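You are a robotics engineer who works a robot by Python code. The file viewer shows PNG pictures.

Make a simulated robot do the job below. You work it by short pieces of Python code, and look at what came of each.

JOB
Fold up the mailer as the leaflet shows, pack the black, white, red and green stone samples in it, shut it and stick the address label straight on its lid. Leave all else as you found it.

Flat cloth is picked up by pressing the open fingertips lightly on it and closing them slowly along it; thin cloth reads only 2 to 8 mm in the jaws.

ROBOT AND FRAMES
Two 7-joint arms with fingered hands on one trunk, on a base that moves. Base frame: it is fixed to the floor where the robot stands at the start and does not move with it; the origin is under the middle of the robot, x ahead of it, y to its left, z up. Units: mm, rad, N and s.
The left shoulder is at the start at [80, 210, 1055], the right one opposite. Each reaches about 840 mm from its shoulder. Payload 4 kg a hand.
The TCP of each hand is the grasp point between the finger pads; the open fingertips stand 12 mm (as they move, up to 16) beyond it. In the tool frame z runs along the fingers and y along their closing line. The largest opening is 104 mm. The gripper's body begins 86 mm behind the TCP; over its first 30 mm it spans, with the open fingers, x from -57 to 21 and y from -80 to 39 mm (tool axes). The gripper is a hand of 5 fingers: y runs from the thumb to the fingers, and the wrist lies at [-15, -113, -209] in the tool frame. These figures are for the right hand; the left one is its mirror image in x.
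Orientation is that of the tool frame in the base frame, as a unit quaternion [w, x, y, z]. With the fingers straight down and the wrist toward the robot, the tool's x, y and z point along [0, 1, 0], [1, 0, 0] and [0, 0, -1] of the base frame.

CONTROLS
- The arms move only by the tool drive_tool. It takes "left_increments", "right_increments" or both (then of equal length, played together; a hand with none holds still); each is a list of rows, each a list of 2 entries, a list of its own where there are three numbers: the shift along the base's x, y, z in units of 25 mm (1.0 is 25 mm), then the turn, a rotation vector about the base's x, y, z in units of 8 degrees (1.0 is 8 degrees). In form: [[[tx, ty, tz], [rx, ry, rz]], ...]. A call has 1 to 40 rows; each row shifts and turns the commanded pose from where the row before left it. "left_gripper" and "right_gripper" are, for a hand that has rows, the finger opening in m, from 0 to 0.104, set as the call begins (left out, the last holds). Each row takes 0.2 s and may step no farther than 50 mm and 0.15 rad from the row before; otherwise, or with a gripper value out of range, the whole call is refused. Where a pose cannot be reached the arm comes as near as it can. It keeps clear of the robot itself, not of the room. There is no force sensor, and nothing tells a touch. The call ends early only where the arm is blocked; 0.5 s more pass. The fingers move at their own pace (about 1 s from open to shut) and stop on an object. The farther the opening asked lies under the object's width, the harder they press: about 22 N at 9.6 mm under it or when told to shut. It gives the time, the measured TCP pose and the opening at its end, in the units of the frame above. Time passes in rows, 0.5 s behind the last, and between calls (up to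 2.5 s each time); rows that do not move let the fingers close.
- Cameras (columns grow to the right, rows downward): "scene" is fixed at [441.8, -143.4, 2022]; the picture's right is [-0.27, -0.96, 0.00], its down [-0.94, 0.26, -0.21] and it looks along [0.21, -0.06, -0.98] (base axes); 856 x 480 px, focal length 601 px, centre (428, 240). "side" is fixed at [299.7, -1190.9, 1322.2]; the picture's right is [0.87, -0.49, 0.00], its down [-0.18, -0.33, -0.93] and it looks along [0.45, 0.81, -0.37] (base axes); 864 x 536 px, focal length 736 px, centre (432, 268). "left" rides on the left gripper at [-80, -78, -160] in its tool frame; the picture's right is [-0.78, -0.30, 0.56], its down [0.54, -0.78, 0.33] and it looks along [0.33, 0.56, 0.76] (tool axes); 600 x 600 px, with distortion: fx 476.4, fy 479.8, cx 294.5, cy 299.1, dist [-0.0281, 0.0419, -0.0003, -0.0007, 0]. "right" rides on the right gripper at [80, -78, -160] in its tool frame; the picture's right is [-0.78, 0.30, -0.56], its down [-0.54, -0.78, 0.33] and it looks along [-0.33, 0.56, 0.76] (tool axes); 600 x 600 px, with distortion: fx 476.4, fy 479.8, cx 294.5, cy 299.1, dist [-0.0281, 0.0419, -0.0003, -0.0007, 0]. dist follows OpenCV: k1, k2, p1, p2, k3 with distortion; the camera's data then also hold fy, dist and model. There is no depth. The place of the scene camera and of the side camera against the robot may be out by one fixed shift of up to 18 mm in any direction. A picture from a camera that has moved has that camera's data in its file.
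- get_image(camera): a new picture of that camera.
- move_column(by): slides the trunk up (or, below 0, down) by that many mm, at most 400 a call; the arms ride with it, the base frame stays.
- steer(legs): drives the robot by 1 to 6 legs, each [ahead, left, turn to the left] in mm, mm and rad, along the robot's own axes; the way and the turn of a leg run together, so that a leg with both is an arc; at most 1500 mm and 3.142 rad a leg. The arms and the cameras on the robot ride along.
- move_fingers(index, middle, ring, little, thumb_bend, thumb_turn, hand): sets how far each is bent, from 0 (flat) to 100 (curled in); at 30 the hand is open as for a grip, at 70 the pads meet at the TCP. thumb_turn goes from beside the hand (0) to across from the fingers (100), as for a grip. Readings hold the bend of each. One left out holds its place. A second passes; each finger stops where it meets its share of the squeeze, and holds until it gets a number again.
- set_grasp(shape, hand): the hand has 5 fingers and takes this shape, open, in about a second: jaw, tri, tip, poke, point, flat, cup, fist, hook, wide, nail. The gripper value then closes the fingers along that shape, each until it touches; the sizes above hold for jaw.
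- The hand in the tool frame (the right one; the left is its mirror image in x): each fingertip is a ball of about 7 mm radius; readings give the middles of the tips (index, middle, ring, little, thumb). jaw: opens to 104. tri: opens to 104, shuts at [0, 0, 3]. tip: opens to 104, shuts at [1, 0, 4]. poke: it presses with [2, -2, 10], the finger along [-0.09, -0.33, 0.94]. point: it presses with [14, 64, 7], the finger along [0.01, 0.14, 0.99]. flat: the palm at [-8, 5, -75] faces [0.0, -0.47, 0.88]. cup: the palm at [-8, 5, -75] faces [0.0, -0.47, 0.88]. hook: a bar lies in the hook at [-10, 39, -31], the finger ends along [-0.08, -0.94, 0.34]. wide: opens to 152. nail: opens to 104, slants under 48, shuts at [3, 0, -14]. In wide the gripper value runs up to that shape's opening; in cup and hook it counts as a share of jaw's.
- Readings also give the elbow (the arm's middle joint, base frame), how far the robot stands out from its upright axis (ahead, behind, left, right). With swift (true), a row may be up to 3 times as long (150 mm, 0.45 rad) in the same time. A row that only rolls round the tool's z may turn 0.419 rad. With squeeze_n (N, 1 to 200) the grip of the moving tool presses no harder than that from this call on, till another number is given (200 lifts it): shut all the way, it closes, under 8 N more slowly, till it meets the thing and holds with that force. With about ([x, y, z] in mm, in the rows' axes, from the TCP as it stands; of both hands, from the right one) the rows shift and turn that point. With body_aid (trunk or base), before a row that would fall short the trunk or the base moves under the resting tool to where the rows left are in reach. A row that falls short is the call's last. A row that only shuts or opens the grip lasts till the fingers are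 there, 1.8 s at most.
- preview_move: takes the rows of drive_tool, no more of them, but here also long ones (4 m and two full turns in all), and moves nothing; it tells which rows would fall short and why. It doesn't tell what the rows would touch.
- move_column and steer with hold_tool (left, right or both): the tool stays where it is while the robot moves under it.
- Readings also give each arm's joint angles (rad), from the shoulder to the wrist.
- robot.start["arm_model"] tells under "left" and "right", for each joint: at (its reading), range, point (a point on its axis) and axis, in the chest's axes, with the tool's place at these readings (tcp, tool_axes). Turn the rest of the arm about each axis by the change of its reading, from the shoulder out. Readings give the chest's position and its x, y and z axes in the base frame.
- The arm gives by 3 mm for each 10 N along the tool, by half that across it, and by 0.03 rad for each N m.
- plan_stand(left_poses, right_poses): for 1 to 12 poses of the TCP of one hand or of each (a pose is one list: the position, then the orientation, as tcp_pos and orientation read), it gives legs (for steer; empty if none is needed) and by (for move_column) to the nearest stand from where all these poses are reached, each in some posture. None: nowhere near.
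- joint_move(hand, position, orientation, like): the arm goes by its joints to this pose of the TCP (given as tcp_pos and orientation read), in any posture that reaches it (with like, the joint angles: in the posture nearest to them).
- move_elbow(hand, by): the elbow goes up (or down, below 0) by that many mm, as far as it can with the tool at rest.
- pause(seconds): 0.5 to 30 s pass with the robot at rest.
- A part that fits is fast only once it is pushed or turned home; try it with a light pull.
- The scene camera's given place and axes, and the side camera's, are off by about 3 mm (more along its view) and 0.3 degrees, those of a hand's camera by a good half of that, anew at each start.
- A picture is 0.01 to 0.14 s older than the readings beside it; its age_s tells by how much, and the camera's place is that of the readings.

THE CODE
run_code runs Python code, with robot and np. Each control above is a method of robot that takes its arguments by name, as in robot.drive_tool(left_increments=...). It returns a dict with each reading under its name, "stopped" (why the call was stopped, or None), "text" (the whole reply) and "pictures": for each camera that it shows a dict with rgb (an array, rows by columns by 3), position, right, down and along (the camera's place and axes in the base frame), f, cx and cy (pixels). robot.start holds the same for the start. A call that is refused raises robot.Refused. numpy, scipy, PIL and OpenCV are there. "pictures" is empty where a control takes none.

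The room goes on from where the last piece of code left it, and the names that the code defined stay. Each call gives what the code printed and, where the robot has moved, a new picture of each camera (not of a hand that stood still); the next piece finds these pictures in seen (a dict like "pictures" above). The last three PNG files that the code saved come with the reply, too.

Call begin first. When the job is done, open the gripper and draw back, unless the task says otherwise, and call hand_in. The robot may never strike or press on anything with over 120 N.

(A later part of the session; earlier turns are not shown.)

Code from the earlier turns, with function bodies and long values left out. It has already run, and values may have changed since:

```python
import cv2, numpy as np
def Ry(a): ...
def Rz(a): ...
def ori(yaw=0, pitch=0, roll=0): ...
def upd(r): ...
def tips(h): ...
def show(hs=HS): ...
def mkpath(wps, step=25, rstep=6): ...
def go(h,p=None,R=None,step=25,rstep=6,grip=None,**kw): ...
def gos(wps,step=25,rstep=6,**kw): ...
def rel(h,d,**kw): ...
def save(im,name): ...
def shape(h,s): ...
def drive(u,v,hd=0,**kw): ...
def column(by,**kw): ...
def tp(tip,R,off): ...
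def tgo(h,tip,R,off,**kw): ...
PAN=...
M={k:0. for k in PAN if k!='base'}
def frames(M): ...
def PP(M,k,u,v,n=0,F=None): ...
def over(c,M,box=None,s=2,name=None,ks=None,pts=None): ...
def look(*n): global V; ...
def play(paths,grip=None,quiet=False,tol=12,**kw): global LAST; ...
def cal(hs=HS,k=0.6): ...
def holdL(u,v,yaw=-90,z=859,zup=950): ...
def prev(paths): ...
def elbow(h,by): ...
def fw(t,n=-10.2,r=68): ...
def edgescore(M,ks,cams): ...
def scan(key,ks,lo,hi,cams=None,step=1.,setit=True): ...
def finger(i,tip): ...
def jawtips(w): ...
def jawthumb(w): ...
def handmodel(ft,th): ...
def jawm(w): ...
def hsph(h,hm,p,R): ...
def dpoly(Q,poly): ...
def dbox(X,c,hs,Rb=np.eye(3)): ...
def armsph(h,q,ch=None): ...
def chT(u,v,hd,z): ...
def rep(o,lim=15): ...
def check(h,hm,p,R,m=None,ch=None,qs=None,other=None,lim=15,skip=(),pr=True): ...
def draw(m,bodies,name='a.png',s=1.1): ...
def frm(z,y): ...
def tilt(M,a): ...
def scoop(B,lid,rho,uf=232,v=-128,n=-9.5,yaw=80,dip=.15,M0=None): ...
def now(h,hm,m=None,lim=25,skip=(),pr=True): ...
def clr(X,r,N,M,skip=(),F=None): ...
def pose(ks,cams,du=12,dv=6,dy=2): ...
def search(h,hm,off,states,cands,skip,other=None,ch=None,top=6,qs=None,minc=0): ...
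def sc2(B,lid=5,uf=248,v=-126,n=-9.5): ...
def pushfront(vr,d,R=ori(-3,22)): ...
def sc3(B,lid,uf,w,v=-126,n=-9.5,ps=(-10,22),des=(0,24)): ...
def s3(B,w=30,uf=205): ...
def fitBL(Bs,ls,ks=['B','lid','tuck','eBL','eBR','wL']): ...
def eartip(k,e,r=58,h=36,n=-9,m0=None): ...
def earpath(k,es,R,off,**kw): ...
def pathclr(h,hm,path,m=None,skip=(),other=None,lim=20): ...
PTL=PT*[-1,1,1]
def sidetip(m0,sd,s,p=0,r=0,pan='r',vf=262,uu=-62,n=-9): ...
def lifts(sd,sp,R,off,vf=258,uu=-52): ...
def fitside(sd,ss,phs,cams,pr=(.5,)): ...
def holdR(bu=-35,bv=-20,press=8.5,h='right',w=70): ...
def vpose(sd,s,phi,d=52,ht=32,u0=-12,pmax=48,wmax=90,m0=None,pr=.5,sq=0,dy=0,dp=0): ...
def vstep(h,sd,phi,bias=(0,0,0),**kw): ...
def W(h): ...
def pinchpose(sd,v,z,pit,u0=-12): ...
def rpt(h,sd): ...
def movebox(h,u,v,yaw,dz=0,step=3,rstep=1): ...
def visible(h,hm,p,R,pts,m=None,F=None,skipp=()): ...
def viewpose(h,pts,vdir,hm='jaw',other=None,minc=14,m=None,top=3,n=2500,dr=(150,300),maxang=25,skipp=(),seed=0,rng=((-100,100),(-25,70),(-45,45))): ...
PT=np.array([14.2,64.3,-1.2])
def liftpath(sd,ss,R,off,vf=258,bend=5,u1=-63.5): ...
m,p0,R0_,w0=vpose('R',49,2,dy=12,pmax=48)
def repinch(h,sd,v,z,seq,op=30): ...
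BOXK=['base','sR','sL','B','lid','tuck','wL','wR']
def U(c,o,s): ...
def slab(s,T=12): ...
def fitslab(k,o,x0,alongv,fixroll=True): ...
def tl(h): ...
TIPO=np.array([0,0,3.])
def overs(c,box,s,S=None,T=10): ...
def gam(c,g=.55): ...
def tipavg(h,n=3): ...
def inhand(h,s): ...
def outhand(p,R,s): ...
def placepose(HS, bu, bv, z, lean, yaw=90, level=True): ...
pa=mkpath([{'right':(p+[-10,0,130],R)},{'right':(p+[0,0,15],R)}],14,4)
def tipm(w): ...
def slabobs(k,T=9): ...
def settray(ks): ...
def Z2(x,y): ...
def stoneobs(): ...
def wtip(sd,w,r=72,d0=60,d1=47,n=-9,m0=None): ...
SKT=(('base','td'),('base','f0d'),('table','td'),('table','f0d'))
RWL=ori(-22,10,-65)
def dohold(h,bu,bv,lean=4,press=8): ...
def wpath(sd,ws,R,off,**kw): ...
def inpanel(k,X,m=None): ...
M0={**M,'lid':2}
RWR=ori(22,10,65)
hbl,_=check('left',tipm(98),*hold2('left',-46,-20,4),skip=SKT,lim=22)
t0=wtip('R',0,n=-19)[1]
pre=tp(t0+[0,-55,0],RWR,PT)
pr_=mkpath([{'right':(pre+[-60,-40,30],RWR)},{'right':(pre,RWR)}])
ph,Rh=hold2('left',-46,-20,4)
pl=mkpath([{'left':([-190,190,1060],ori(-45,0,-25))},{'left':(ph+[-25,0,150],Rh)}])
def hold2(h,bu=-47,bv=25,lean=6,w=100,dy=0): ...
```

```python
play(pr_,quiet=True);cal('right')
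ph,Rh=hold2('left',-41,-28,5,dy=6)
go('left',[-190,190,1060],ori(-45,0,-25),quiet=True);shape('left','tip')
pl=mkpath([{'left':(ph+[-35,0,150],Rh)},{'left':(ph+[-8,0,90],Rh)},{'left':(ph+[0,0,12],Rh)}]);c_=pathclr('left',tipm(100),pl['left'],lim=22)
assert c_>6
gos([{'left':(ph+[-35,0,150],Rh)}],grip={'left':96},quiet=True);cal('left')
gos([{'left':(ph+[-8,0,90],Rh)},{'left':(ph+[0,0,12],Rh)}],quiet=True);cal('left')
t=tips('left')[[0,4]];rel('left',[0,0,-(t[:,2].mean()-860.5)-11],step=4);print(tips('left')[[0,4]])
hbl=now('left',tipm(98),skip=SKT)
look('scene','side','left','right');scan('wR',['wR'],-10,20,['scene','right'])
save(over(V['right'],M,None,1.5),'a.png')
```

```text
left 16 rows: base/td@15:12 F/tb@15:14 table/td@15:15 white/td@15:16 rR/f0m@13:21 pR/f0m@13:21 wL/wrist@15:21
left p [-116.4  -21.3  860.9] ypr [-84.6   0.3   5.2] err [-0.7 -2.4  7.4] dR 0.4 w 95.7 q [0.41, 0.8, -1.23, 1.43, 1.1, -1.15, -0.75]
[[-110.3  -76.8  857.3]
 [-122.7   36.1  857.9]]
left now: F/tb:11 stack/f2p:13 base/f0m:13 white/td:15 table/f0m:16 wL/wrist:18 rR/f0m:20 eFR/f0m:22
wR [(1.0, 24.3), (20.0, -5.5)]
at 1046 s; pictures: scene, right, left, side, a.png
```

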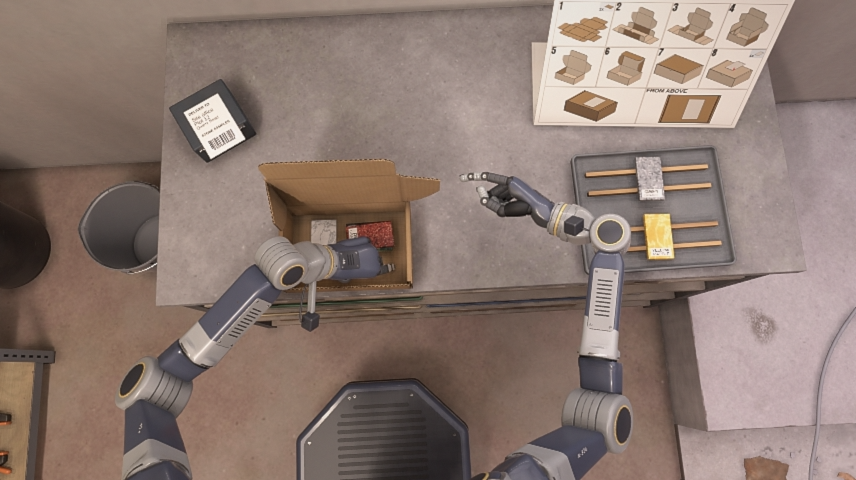

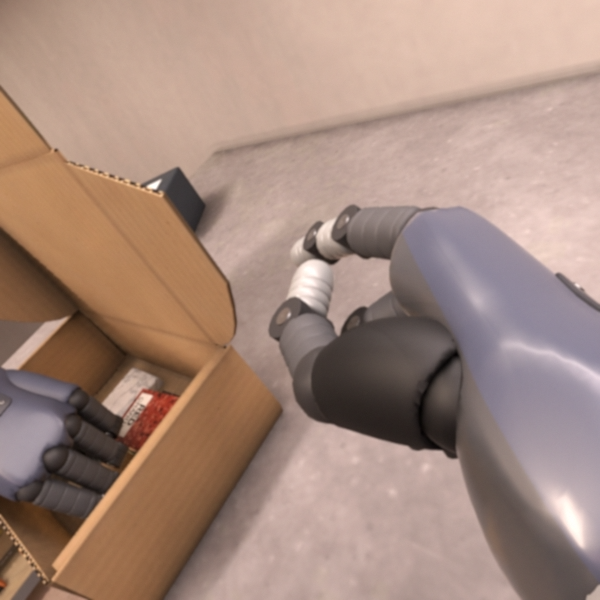

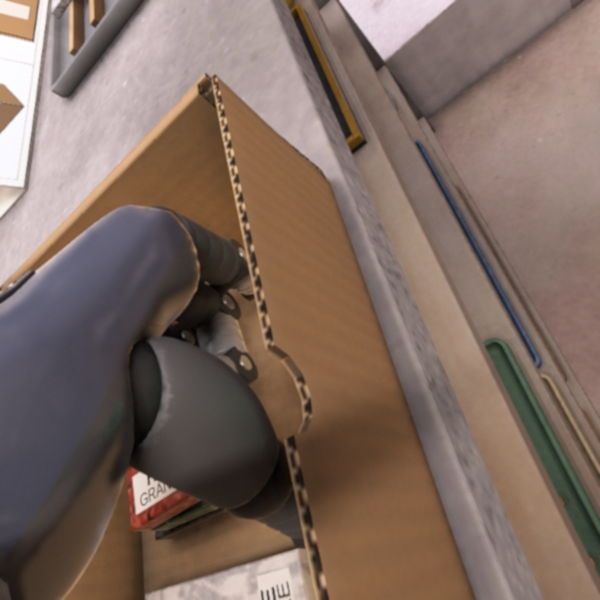

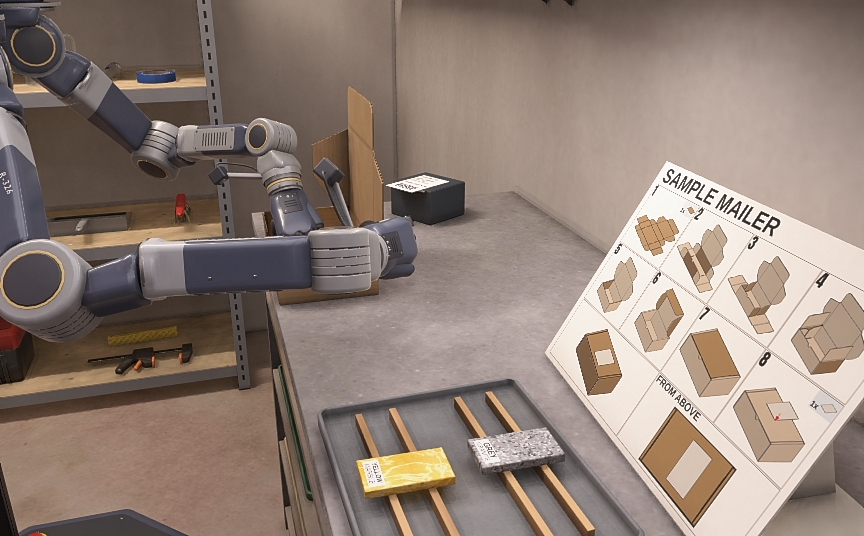

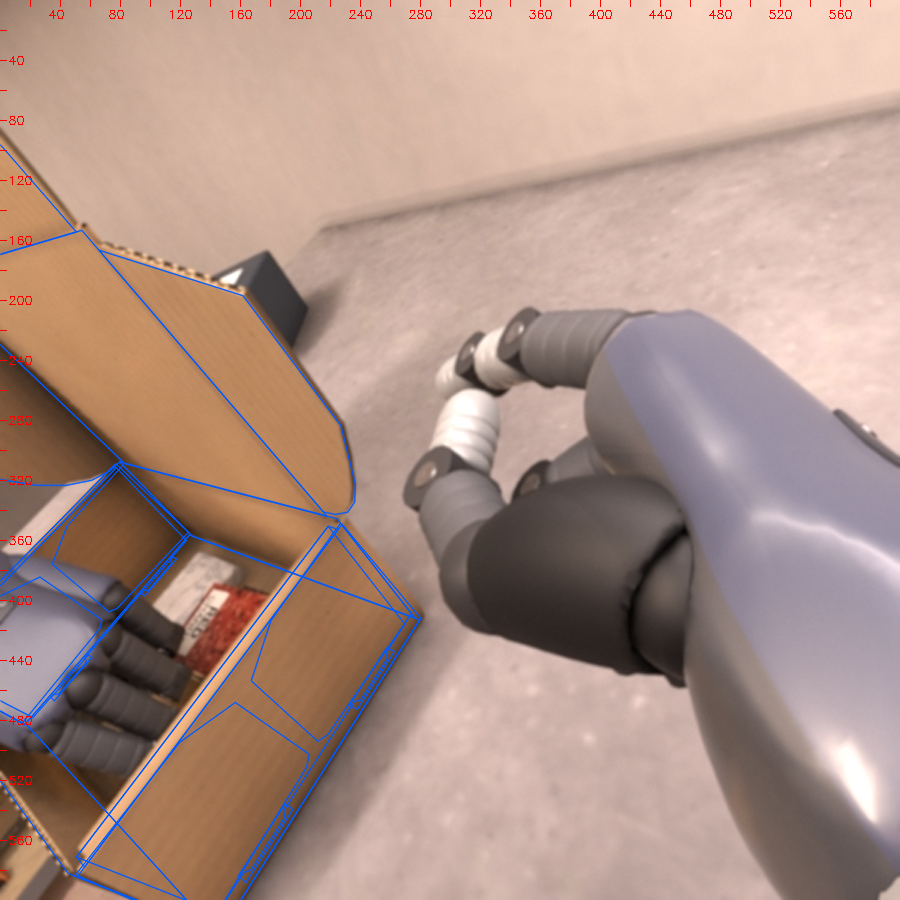

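```python
Ma={**M,'lid':-1};Mb={**M,'lid':2}
tgo('right',wtip('R',0,n=-20,m0=Mb)[1],RWR,PT,step=12,quiet=True);cal('right');print(tl('right')[0],tips('right')[0])
tgo('right',wtip('R',0,m0=Ma)[1],RWR,PT,step=4,quiet=True)
play({'right':wpath('R',np.arange(4,61,4),RWR,PT,m0=Ma)})
look('scene','right');M['wR']=58;scan('lid',['lid','tuck','wL'],-15,35,['scene','right']);scan('wR',['wR'],20,90,['scene','right']);print(inpanel('wR',tips('right')[0])-[157,-112,0])
save(over(V['right'],M,None,1.2),'a.png')
play({'right':wpath('R',np.r_[np.arange(62,123,4),np.arange(124,132,2.5)],RWR,PT,m0=Mb)})
look('scene','right');M['wR']=128;scan('lid',['lid','tuck','wL'],-15,35,['scene','right']);scan('wR',['wR'],100,150,['scene','right']);print(inpanel('wR',tips('right')[0])-[157,-112,0])
save(over(V['right'],M,None,1.2),'b.png')
play({'right':wpath('R',np.arange(127,69,-5),RWR,PT,m0=Mb)},quiet=True);upd(robot.pause(seconds=1))
look('scene','right');scan('lid',['lid','tuck','wL'],-15,35,['scene','right'],step=.5);scan('wR',['wR'],60,120,['scene','right'],step=.5)
save(np.hstack([over(V['right'],M,None,1.2),over(V['scene'],M,(220,130,460,310),4)]),'c.png')
```

```text
[13.9 62.9  0.1] [  24.1 -165.4 1001.8]
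right p [ -91.8 -160.   984.3] ypr [21.8 10.2 65.3] err [ 1.4 -1.8 -1.7] dR 0.5 w 96.3 q [1.2, 0.65, -1.15, 1.46, 1.78, -1.19, -0.03]
lid [(10.0, 70.4), (7.0, 26.3), (22.0, 20.0)]
wR [(47.0, 21.3), (84.0, 8.4), (35.0, 5.2)]
[ 76.8 -47.2  -6.7]
right p [ -93.9 -101.2  983.2] ypr [22.2 10.5 65.2] err [ 1.2 -2.2 -0.7] dR 0.4 w 96.3 q [1.15, 0.59, -1.21, 1.55, 1.69, -1.06, 0.06]
lid [(2.0, 71.1), (10.0, 18.5), (22.0, 8.5)]
wR [(129.0, 5.1), (134.0, 4.1), (114.0, 1.1)]
[ 70.7 -45.5  -8.3]
lid [(2.0, 65.6), (10.5, 9.0), (22.0, 7.1)]
wR [(96.0, 15.9), (94.5, 15.4), (92.0, 10.2)]
at 1064 s; pictures: scene, right, left, side, a.png, b.png, c.png
```

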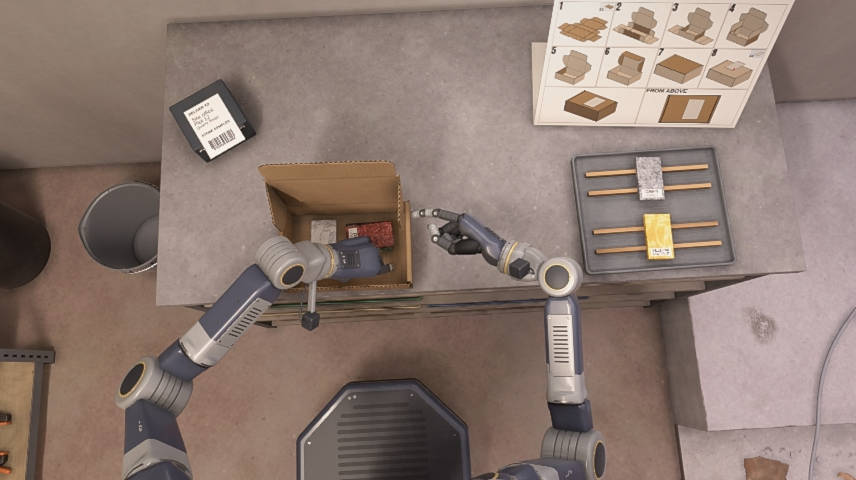

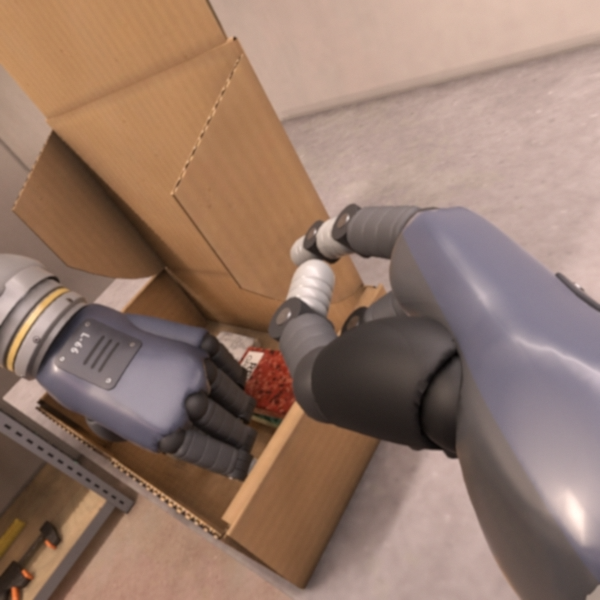

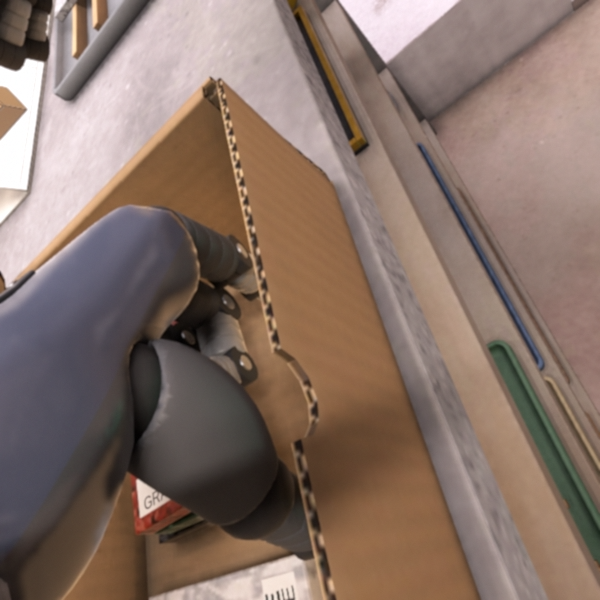

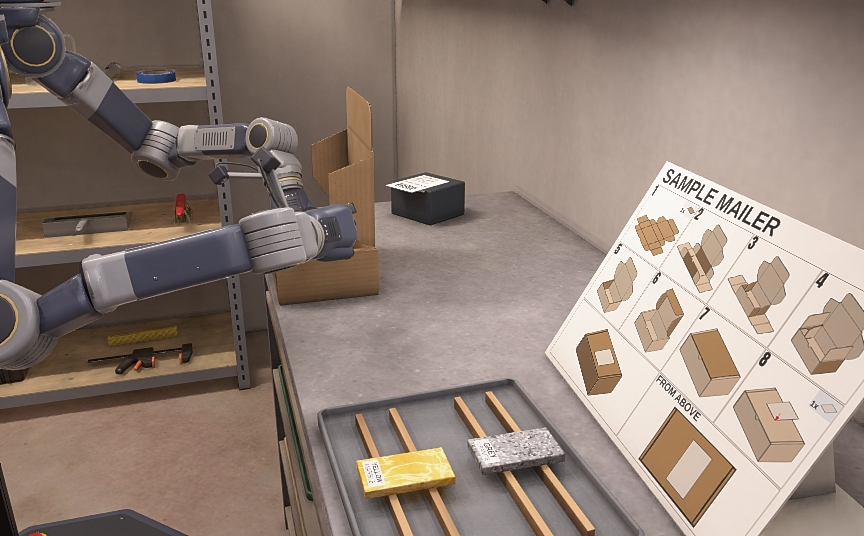

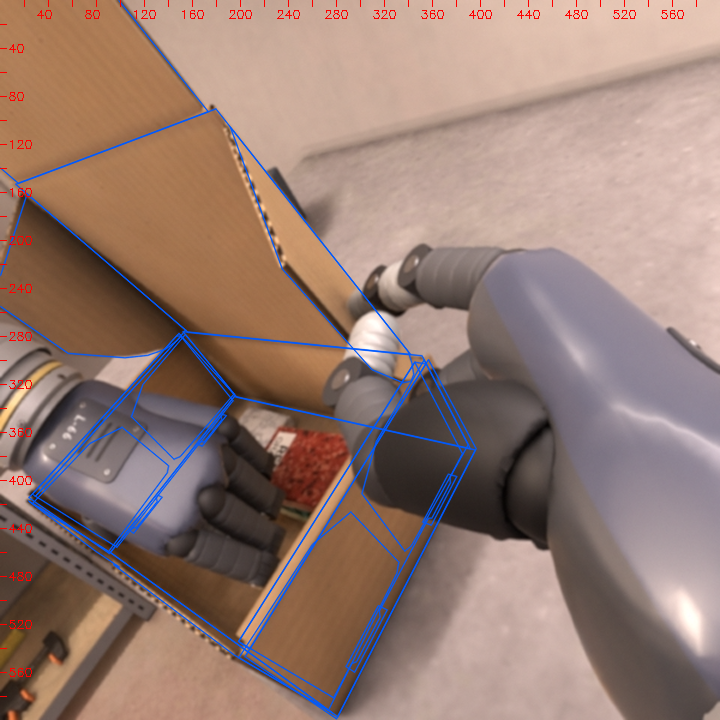

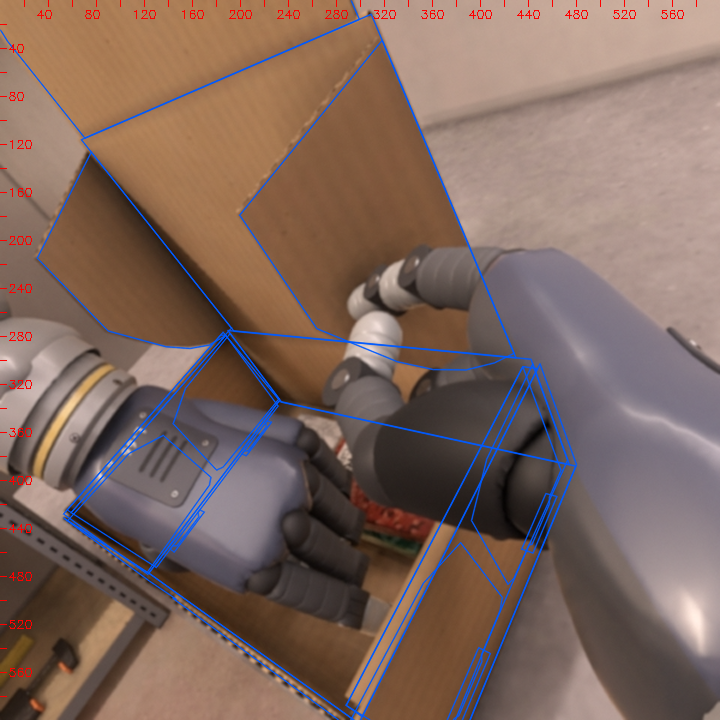

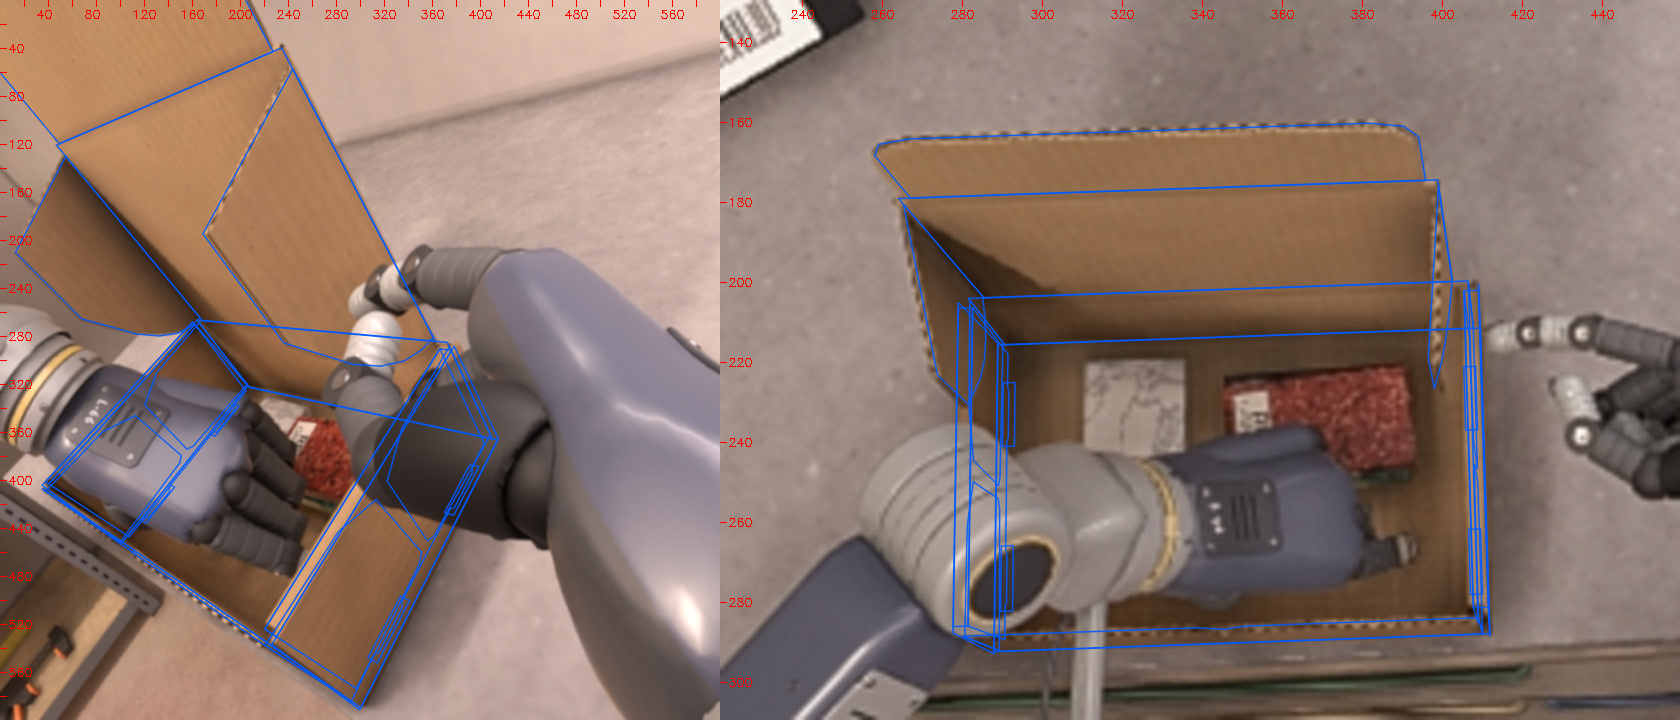

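```python
rel('right',[-30,-70,10],quiet=True)
rel('left',[0,0,16],step=5,quiet=True);gos([{'left':(ph+[-8,0,90],Rh)},{'left':(ph+[-45,0,150],Rh)},{'left':([-190,230,1060],ori(-45,0,-25))}],quiet=True)
look('scene','side','left','right');pose(BOXK,['scene','side'],du=4,dv=4,dy=1)
scan('lid',['lid','tuck'],-15,25,['scene','side'],step=.5);scan('tuck',['tuck'],-15,25,['scene','side'],step=.5);scan('wL',['wL'],70,120,['scene','side','right'],step=.5);scan('wR',['wR'],70,120,['scene','right'],step=.5)
save(np.hstack([over(V['side'],M,(240,70,420,320),2.88),over(V['scene'],M,(220,130,460,310),4)]),'c.png')
print(robot.start['arm_model']['right']['range'])
def tpin(lam,t,dp=0,d=58,v=8,m0=None,sw=0):
    m={**(m0 or M),'lid':lam+2,'tuck':t};R=frames(m)['base'][0]@ori(0,lam+t+dp,0)@Ry(sw)
    return m,tp(PP(m,'tuck',311+d,v,0),R,[-4,0,3]),R
for bv,cz in ((7,1222),(150,1222),(150,1320),(200,1320)):
    print(bv,cz);q=None
    for lam,t,dp in ((20,7,0),(15,40,0),(8,70,-4),(0,100,-12)):
        m,p,R=tpin(lam,t,dp);_,q=check('right','shut',p,R,m=m,ch=chT(-600,bv,0,cz),qs=q,skip=(('tuck','f'),('tuck','t')),lim=30)
```

```text
pose {'u': -74.8, 'v': 7.5, 'yaw': -0.4}
lid [(2.0, 71.3), (7.5, 10.8), (10.0, 7.3)]
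tuck [(-0.5, 38.1), (8.5, 2.2), (17.0, 1.8)]
wL [(96.5, 17.3), (111.5, 0.2), (82.0, -0.7)]
wR [(97.0, 13.9), (95.0, 11.0), (83.5, 8.3)]
[[-1.8675, 1.8675], [-1.15192, 2.16421], [-2.56563, 2.56563], [0.03491, 2.56563], [-2.86234, 2.86234], [-2.00713, 2.00713], [-3.00197, 3.00197]]
7 1222
right [ -74.   19. 1129.] ik 0 [0.1, 1.1, -1.0, 1.8, 0.0, -1.8, 1.0] 
right [ -83.   20. 1114.] ik 0 [0.2, 1.0, -1.5, 1.9, -0.6, -1.6, 1.3] 
right [ -74.   19. 1095.] ik 0 [0.3, 1.0, -1.8, 1.8, -1.0, -1.6, 1.7] 
right [ -54.   19. 1074.] ik 0 [0.2, 1.0, -1.9, 1.5, -1.2, -1.7, 1.9] 
150 1222
right [ -74.   19. 1129.] ik 0 [0.5, 1.0, -0.9, 2.1, 0.2, -1.7, 0.7] 
right [ -83.   20. 1114.] ik 0 [1.0, 0.7, -1.6, 2.2, -0.6, -1.1, 1.1] 
right [ -74.   19. 1095.] ik 0 [1.1, 0.8, -2.0, 2.0, -1.2, -1.1, 1.7] 
right [ -54.   19. 1074.] ik 0 [0.9, 0.8, -2.0, 1.7, -1.6, -1.3, 2.1] 
150 1320
right [ -74.   19. 1129.] ik 0 [0.6, 0.6, -1.1, 2.1, -0.1, -1.4, 0.6] 
right [ -83.   20. 1114.] ik 0 [1.2, 0.7, -2.0, 2.0, -0.9, -1.1, 1.5] 
right [ -74.   19. 1095.] ik 0 [1.1, 0.8, -2.2, 1.7, -1.5, -1.3, 2.0] 
right [ -54.   19. 1074.] ik 0 [0.9, 0.7, -2.1, 1.4, -1.7, -1.5, 2.3] 
200 1320
right [ -74.   19. 1129.] ik 0 [0.8, 0.5, -1.0, 2.1, 0.0, -1.3, 0.5] 
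right [ -83.   20. 1114.] ik 0 [0.5, -0.2, -0.5, 2.1, 0.0, -0.3, -0.2] 
right [ -74.   19. 1095.] ik 0 [0.4, -0.2, -0.4, 1.8, -0.1, 0.4, 0.0] 
right [ -54.   19. 1074.] ik 0 [0.4, -0.1, -0.4, 1.4, 0.0, 0.9, -0.1]
at 1073 s; pictures: scene, right, left, side, c.png
```

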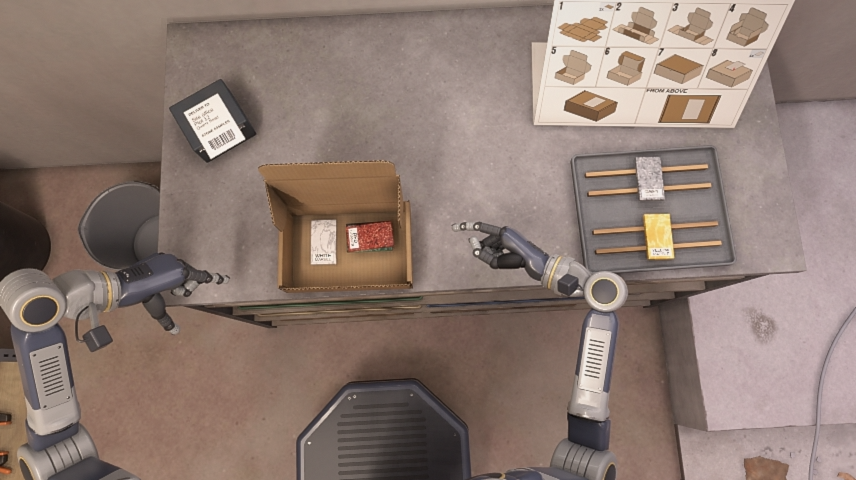

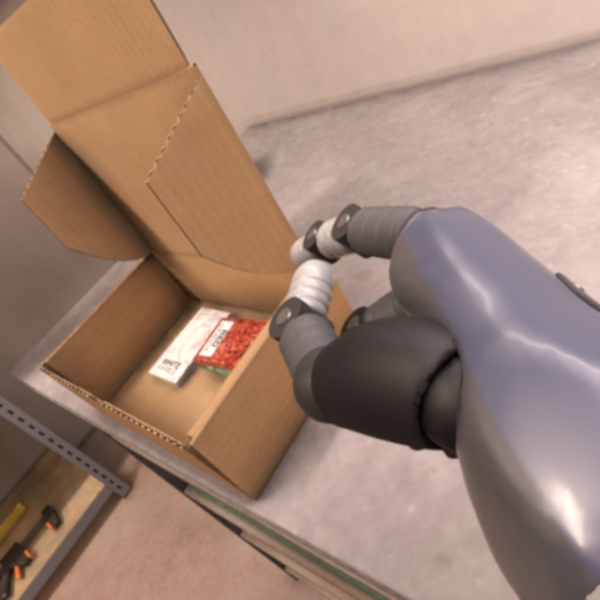

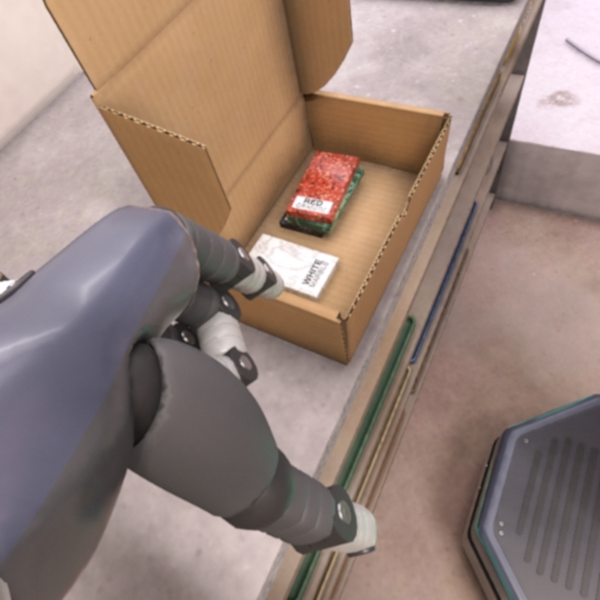

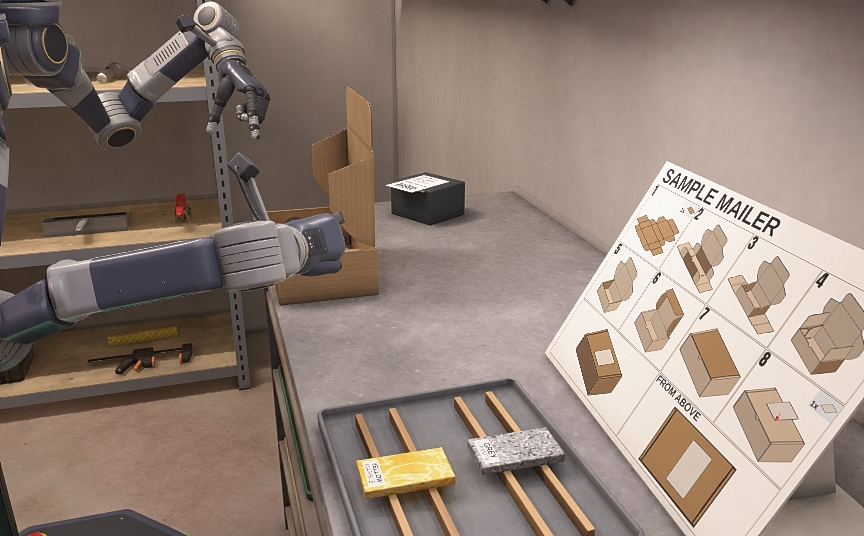

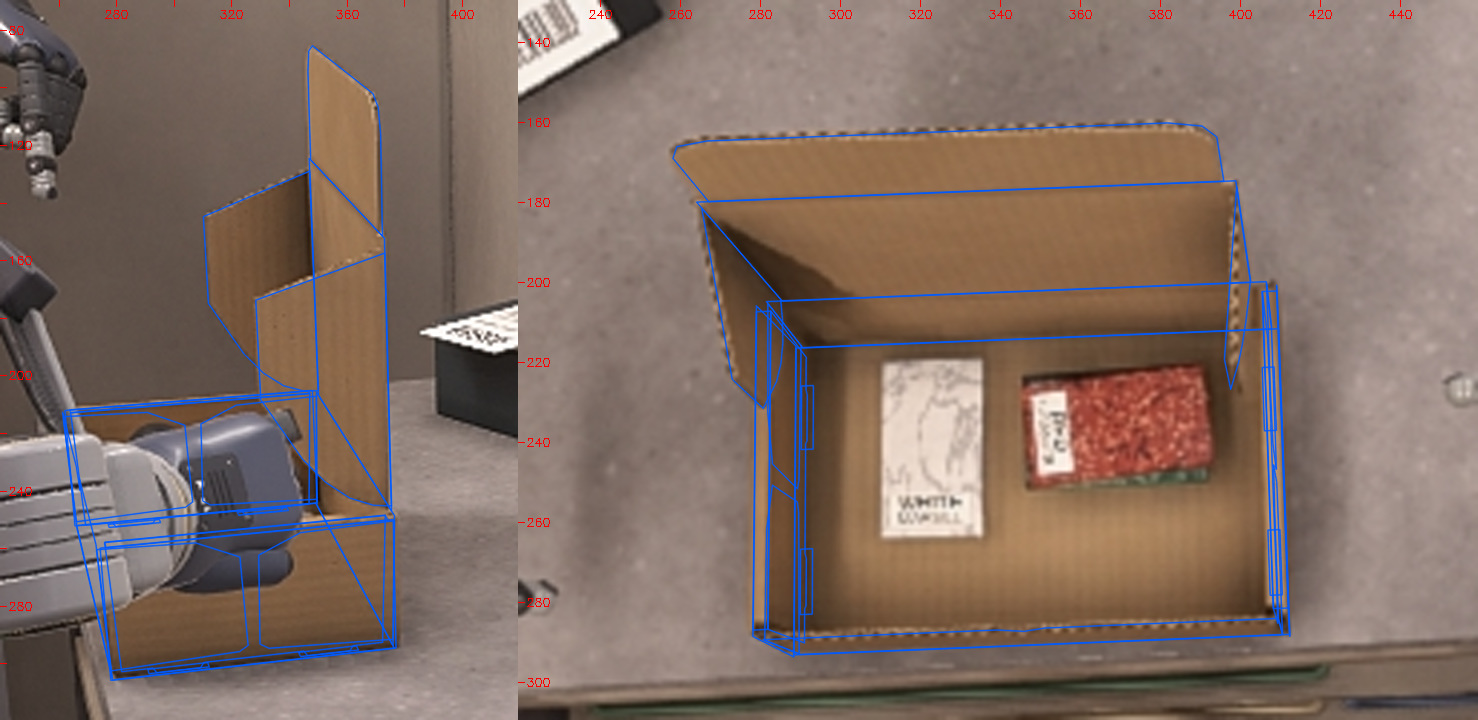

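```python
M['wR']=95;M['u']=-74.2
go('right',[-210,-190,1120],ori(10,25,15),quiet=True);shape('right','jaw')
column(60);drive(-630,130)
m,p0,R0_=tpin(0,0,27,d=60)
print(p0)
# open jaw: fingers 15 mm behind the tuck's outer face
def tstart(lam,t,w,dn=0,d=58,pit=27):
    m={**M,'lid':lam+2,'tuck':t};R=frames(m)['base'][0]@ori(0,pit,0)
    return m,tp(PP(m,'tuck',311+d,8,-9-dn),R,[-4,7+w/2,3.5]),R
m,pa,Ra=tstart(0,0,40,10);check('right',jawm(40),pa,Ra,m=m,lim=30)
wps=[{'right':(pa+[-20,0,60],Ra)},{'right':(pa,Ra)}]+[{'right':tpin(l,t,dp)[1:]} for l,t,dp in ((20,7,0),(15,40,0),(8,70,-4),(0,100,-12))]
pth=mkpath(wps,step=40,rstep=8);print(len(pth['right']));prev(pth)
pathclr('right',jawm(40),mkpath(wps[:2])['right'],lim=30)
```

```text
STOPPED None {'right hand out of reach, approached as far as the arm can': "row 10 (row 10: the arm would meet the robot's body; short by 6.0 mm and 0.035 rad)"}
right p [-206.1 -189.5 1115.7] ypr [10.5 24.2 16.8] err [ 3.9  0.5 -4.3] dR 2.0 w 0.0 q [1.55, 0.9, -1.07, 2.52, 1.11, -1.34, 0.62]
Traceback (most recent call last):
  File "code195", line 2, in <module>
    go('right',[-210,-190,1120],ori(10,25,15),quiet=True);shape('right','jaw')
    ~~^^^^^^^^^^^^^^^^^^^^^^^^^^^^^^^^^^^^^^^^^^^^^^^^^^^
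  File "code7", line 66, in go
    return play(mkpath([{h:(p,R)}],step,rstep),grip=None if grip is None else {h:grip},**kw)
  File "code33", line 17, in play
    print('STOPPED',r['stopped'],extra); show(list(paths)); sync(list(paths)); raise RuntimeError('move fell short')
                                                                               ^^^^^^^^^^^^^^^^^^^^^^^^^^^^^^^^^^^^^
RuntimeError: move fell short
at 1076 s; pictures: scene, right, side
```

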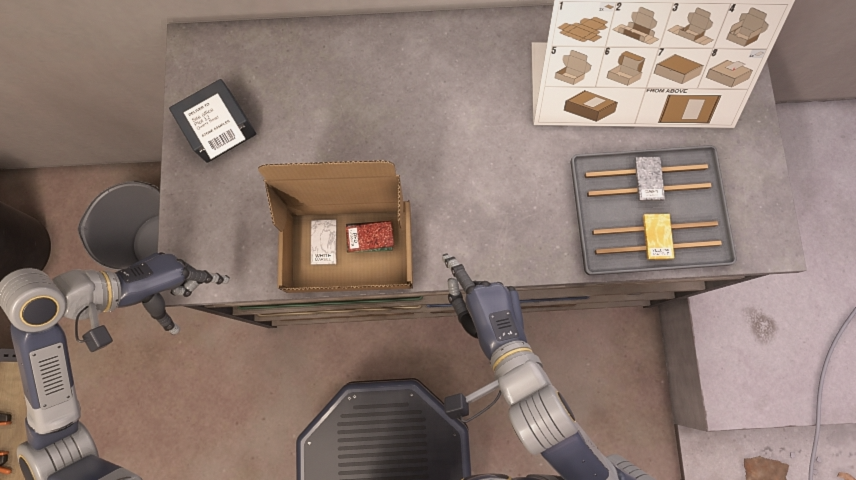

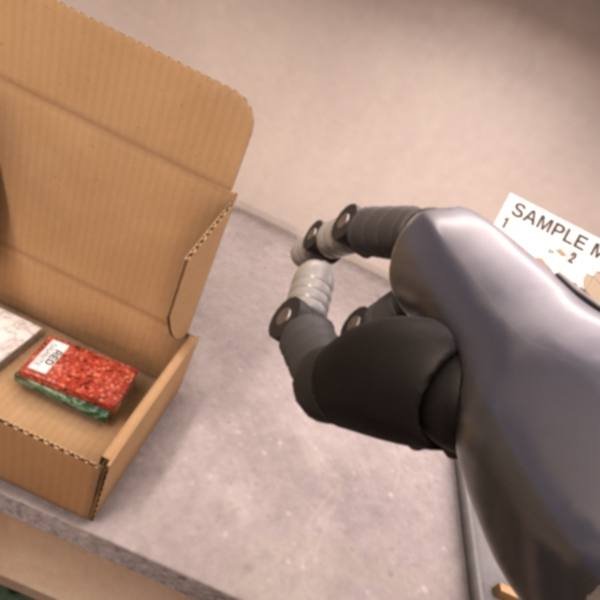

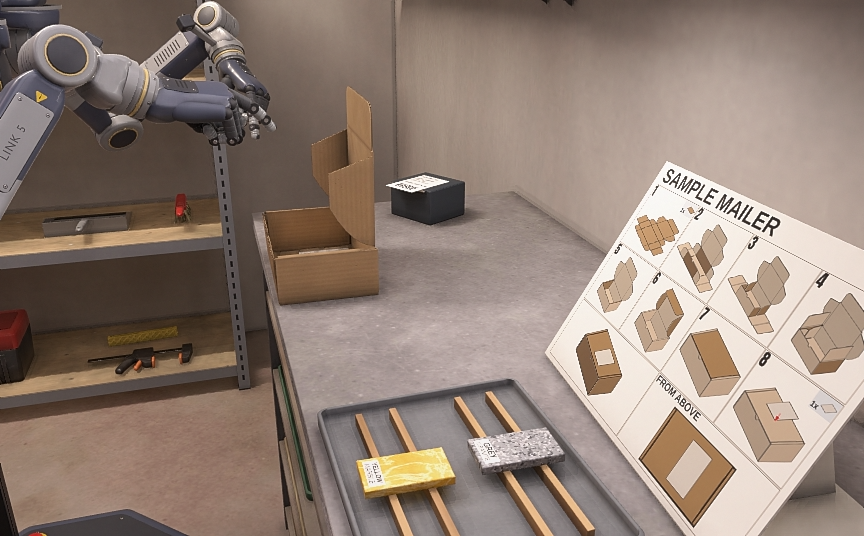

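```python
shape('right','jaw')
column(70);drive(-675,130)
def tstart(lam,t,w,dn=0,d=58,pit=27):
    m={**M,'lid':lam+2,'tuck':t};R=frames(m)['base'][0]@ori(0,pit,0)
    return m,tp(PP(m,'tuck',311+d,8,-9-dn),R,[-4,7+w/2,3.5]),R
m,pa,Ra=tstart(0,0,40,10);check('right',jawm(40),pa,Ra,m=m,lim=30)
wps=[{'right':(pa+[-20,0,60],Ra)},{'right':(pa,Ra)}]+[{'right':tpin(l,t,dp)[1:]} for l,t,dp in ((20,7,0),(15,40,0),(8,70,-4),(0,100,-12))]
pth=mkpath(wps,step=40,rstep=8);print(len(pth['right']));prev(pth)
pathclr('right',jawm(40),mkpath(wps[:2])['right'],lim=30);show()
```

```text
chest [-585.8    3.7 1294.2]
base (array([-674.3,  131.1]), np.float64(0.33518208176579584))
right [   0.   19. 1133.] ik 0 [0.4, 1.0, -0.9, 1.5, 0.1, -1.2, 0.7] tuck/f3d:3
21
every row is in reach
right fingertips at the last pose, as now bent (base frame): [[737.0, -36.0, 1132.0], [734.0, -53.0, 1132.0], [726.0, -68.0, 1132.0], [704.0, -80.0, 1130.0], [730.0, -41.0, 1013.0]]
right 15 rows: tuck/f3d@14:2
left p [-277.7  359.4 1132.1] ypr [-45.2   0.1 -25.2] err [0. 0. 0.] dR 0.0 w 93.2 q [1.14, 1.0, -0.9, 1.75, 1.67, -1.77, -0.14]
right p [-293.8  -58.8 1185.3] ypr [10.7 24.4 16.7] err [0. 0. 0.] dR 0.0 w 98.4 q [1.56, 0.91, -1.09, 2.52, 1.11, -1.32, 0.63]
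at 1080 s; pictures: scene, right, left, side
```

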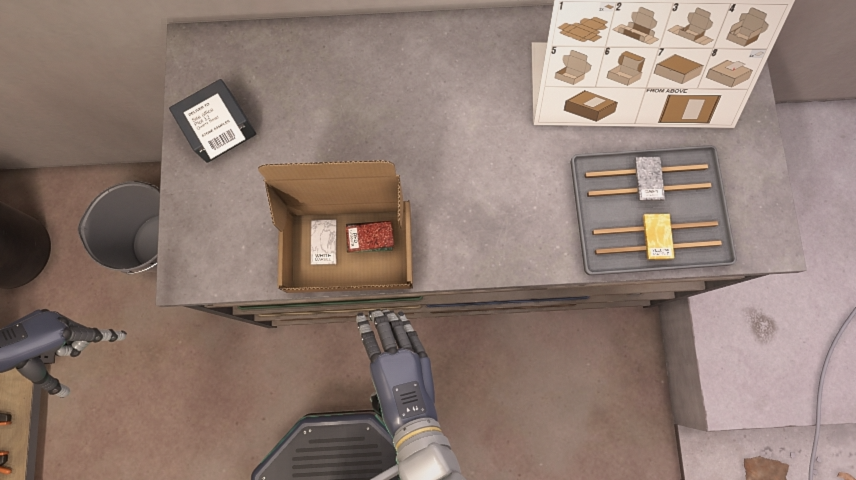

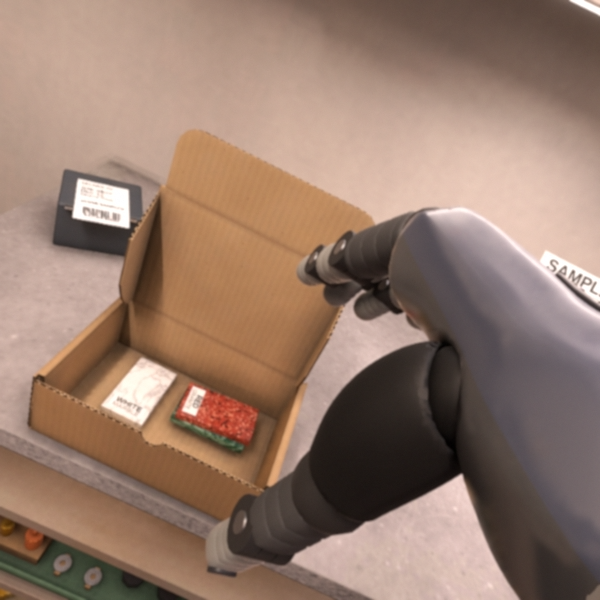

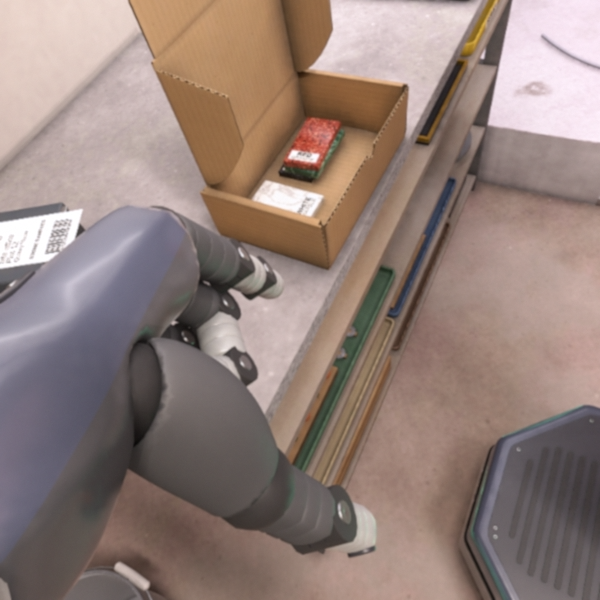

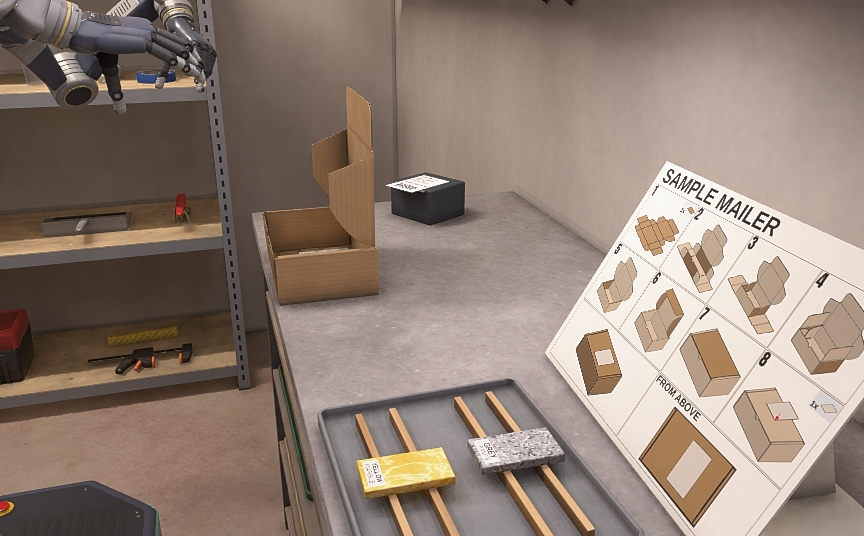

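```python
pts=[PP({**M,'lid':l,'tuck':t},'tuck',383,100,0) for l,t in ((2,0),(2,100),(62,105))]+[PP(M,'B',157,119,0),PP(M,'F',-157,119,0)]
o=viewpose('left',pts,[0.1,-1,-0.12],hm='tip',dr=(340,440),maxang=16,minc=40,skipp=tuple(PAN),rng=((-100,20),(-25,70),(-80,10)))
```

```text
[-53, 33, -77] [ -77.  275. 1016.] d 346 clr 128 ang 12 [0.5, 0.9, -0.6, 0.4, 2.0, -1.5, -0.5]
[-75, 62, -75] [ -89.  277. 1014.] d 350 clr 119 ang 11 [0.5, 0.8, -0.6, 0.6, 2.1, -1.4, -0.6]
at 1080 s; pictures: none, as the robot has not moved
```

```python
VL=(np.array([-105,285,1030.]),ori(-60,42,-75))
check('left','tip',*VL,lim=60)
go('left',*VL,grip=10)
m,pa,Ra=tstart(0,0,40,12,pit=17);check('right',jawm(40),pa,Ra,m=m,lim=30)
wps=[{'right':(pa+[-80,0,75],Ra)},{'right':(pa+[-3,0,45],Ra)}]
pathclr('right',jawm(40),mkpath(wps)['right'],lim=30)
gos(wps,grip={'right':40},quiet=True);cal('right');go('right',pa,Ra,step=10)
look('scene','side','left','right');print(inpanel('tuck',tips('right'))-[311,0,0])
save(np.hstack([over(V['left'],M,None,1.2),over(V['side'],M,(240,30,420,320),720/290)[:720]]),'a.png')
```

```text
left [-105.  285. 1030.] ik 0 [0.5, 0.7, -0.4, 0.7, 1.8, -1.5, -0.4] 
left p [-103.2  283.  1030. ] ypr [-60.5  42.7 -74.9] err [ 1.8 -2.  -0. ] dR 0.2 w 9.3 q [0.63, 0.78, -0.69, 0.73, 2.02, -1.42, -0.43]
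right [   1.   19. 1137.] ik 0 [0.3, 1.1, -0.9, 1.4, 0.3, -1.3, 0.7] tuck/f3d:8
right 14 rows: tuck/f0d@13:26
right p [   3.5   18.9 1137.2] ypr [-0.3 16.9 -0. ] err [ 2.2 -0.1 -0.2] dR 0.1 w 40.8 q [0.48, 1.34, -1.25, 1.4, 0.56, -1.21, 0.9]
[[ 57.1  17.6 -22.9]
 [ 57.3   1.  -22.3]
 [ 61.6 -15.9 -21.6]
 [ 73.4 -31.4 -20.6]
 [ 42.2  11.7  30.2]]
at 1088 s; pictures: scene, right, left, side, a.png
```

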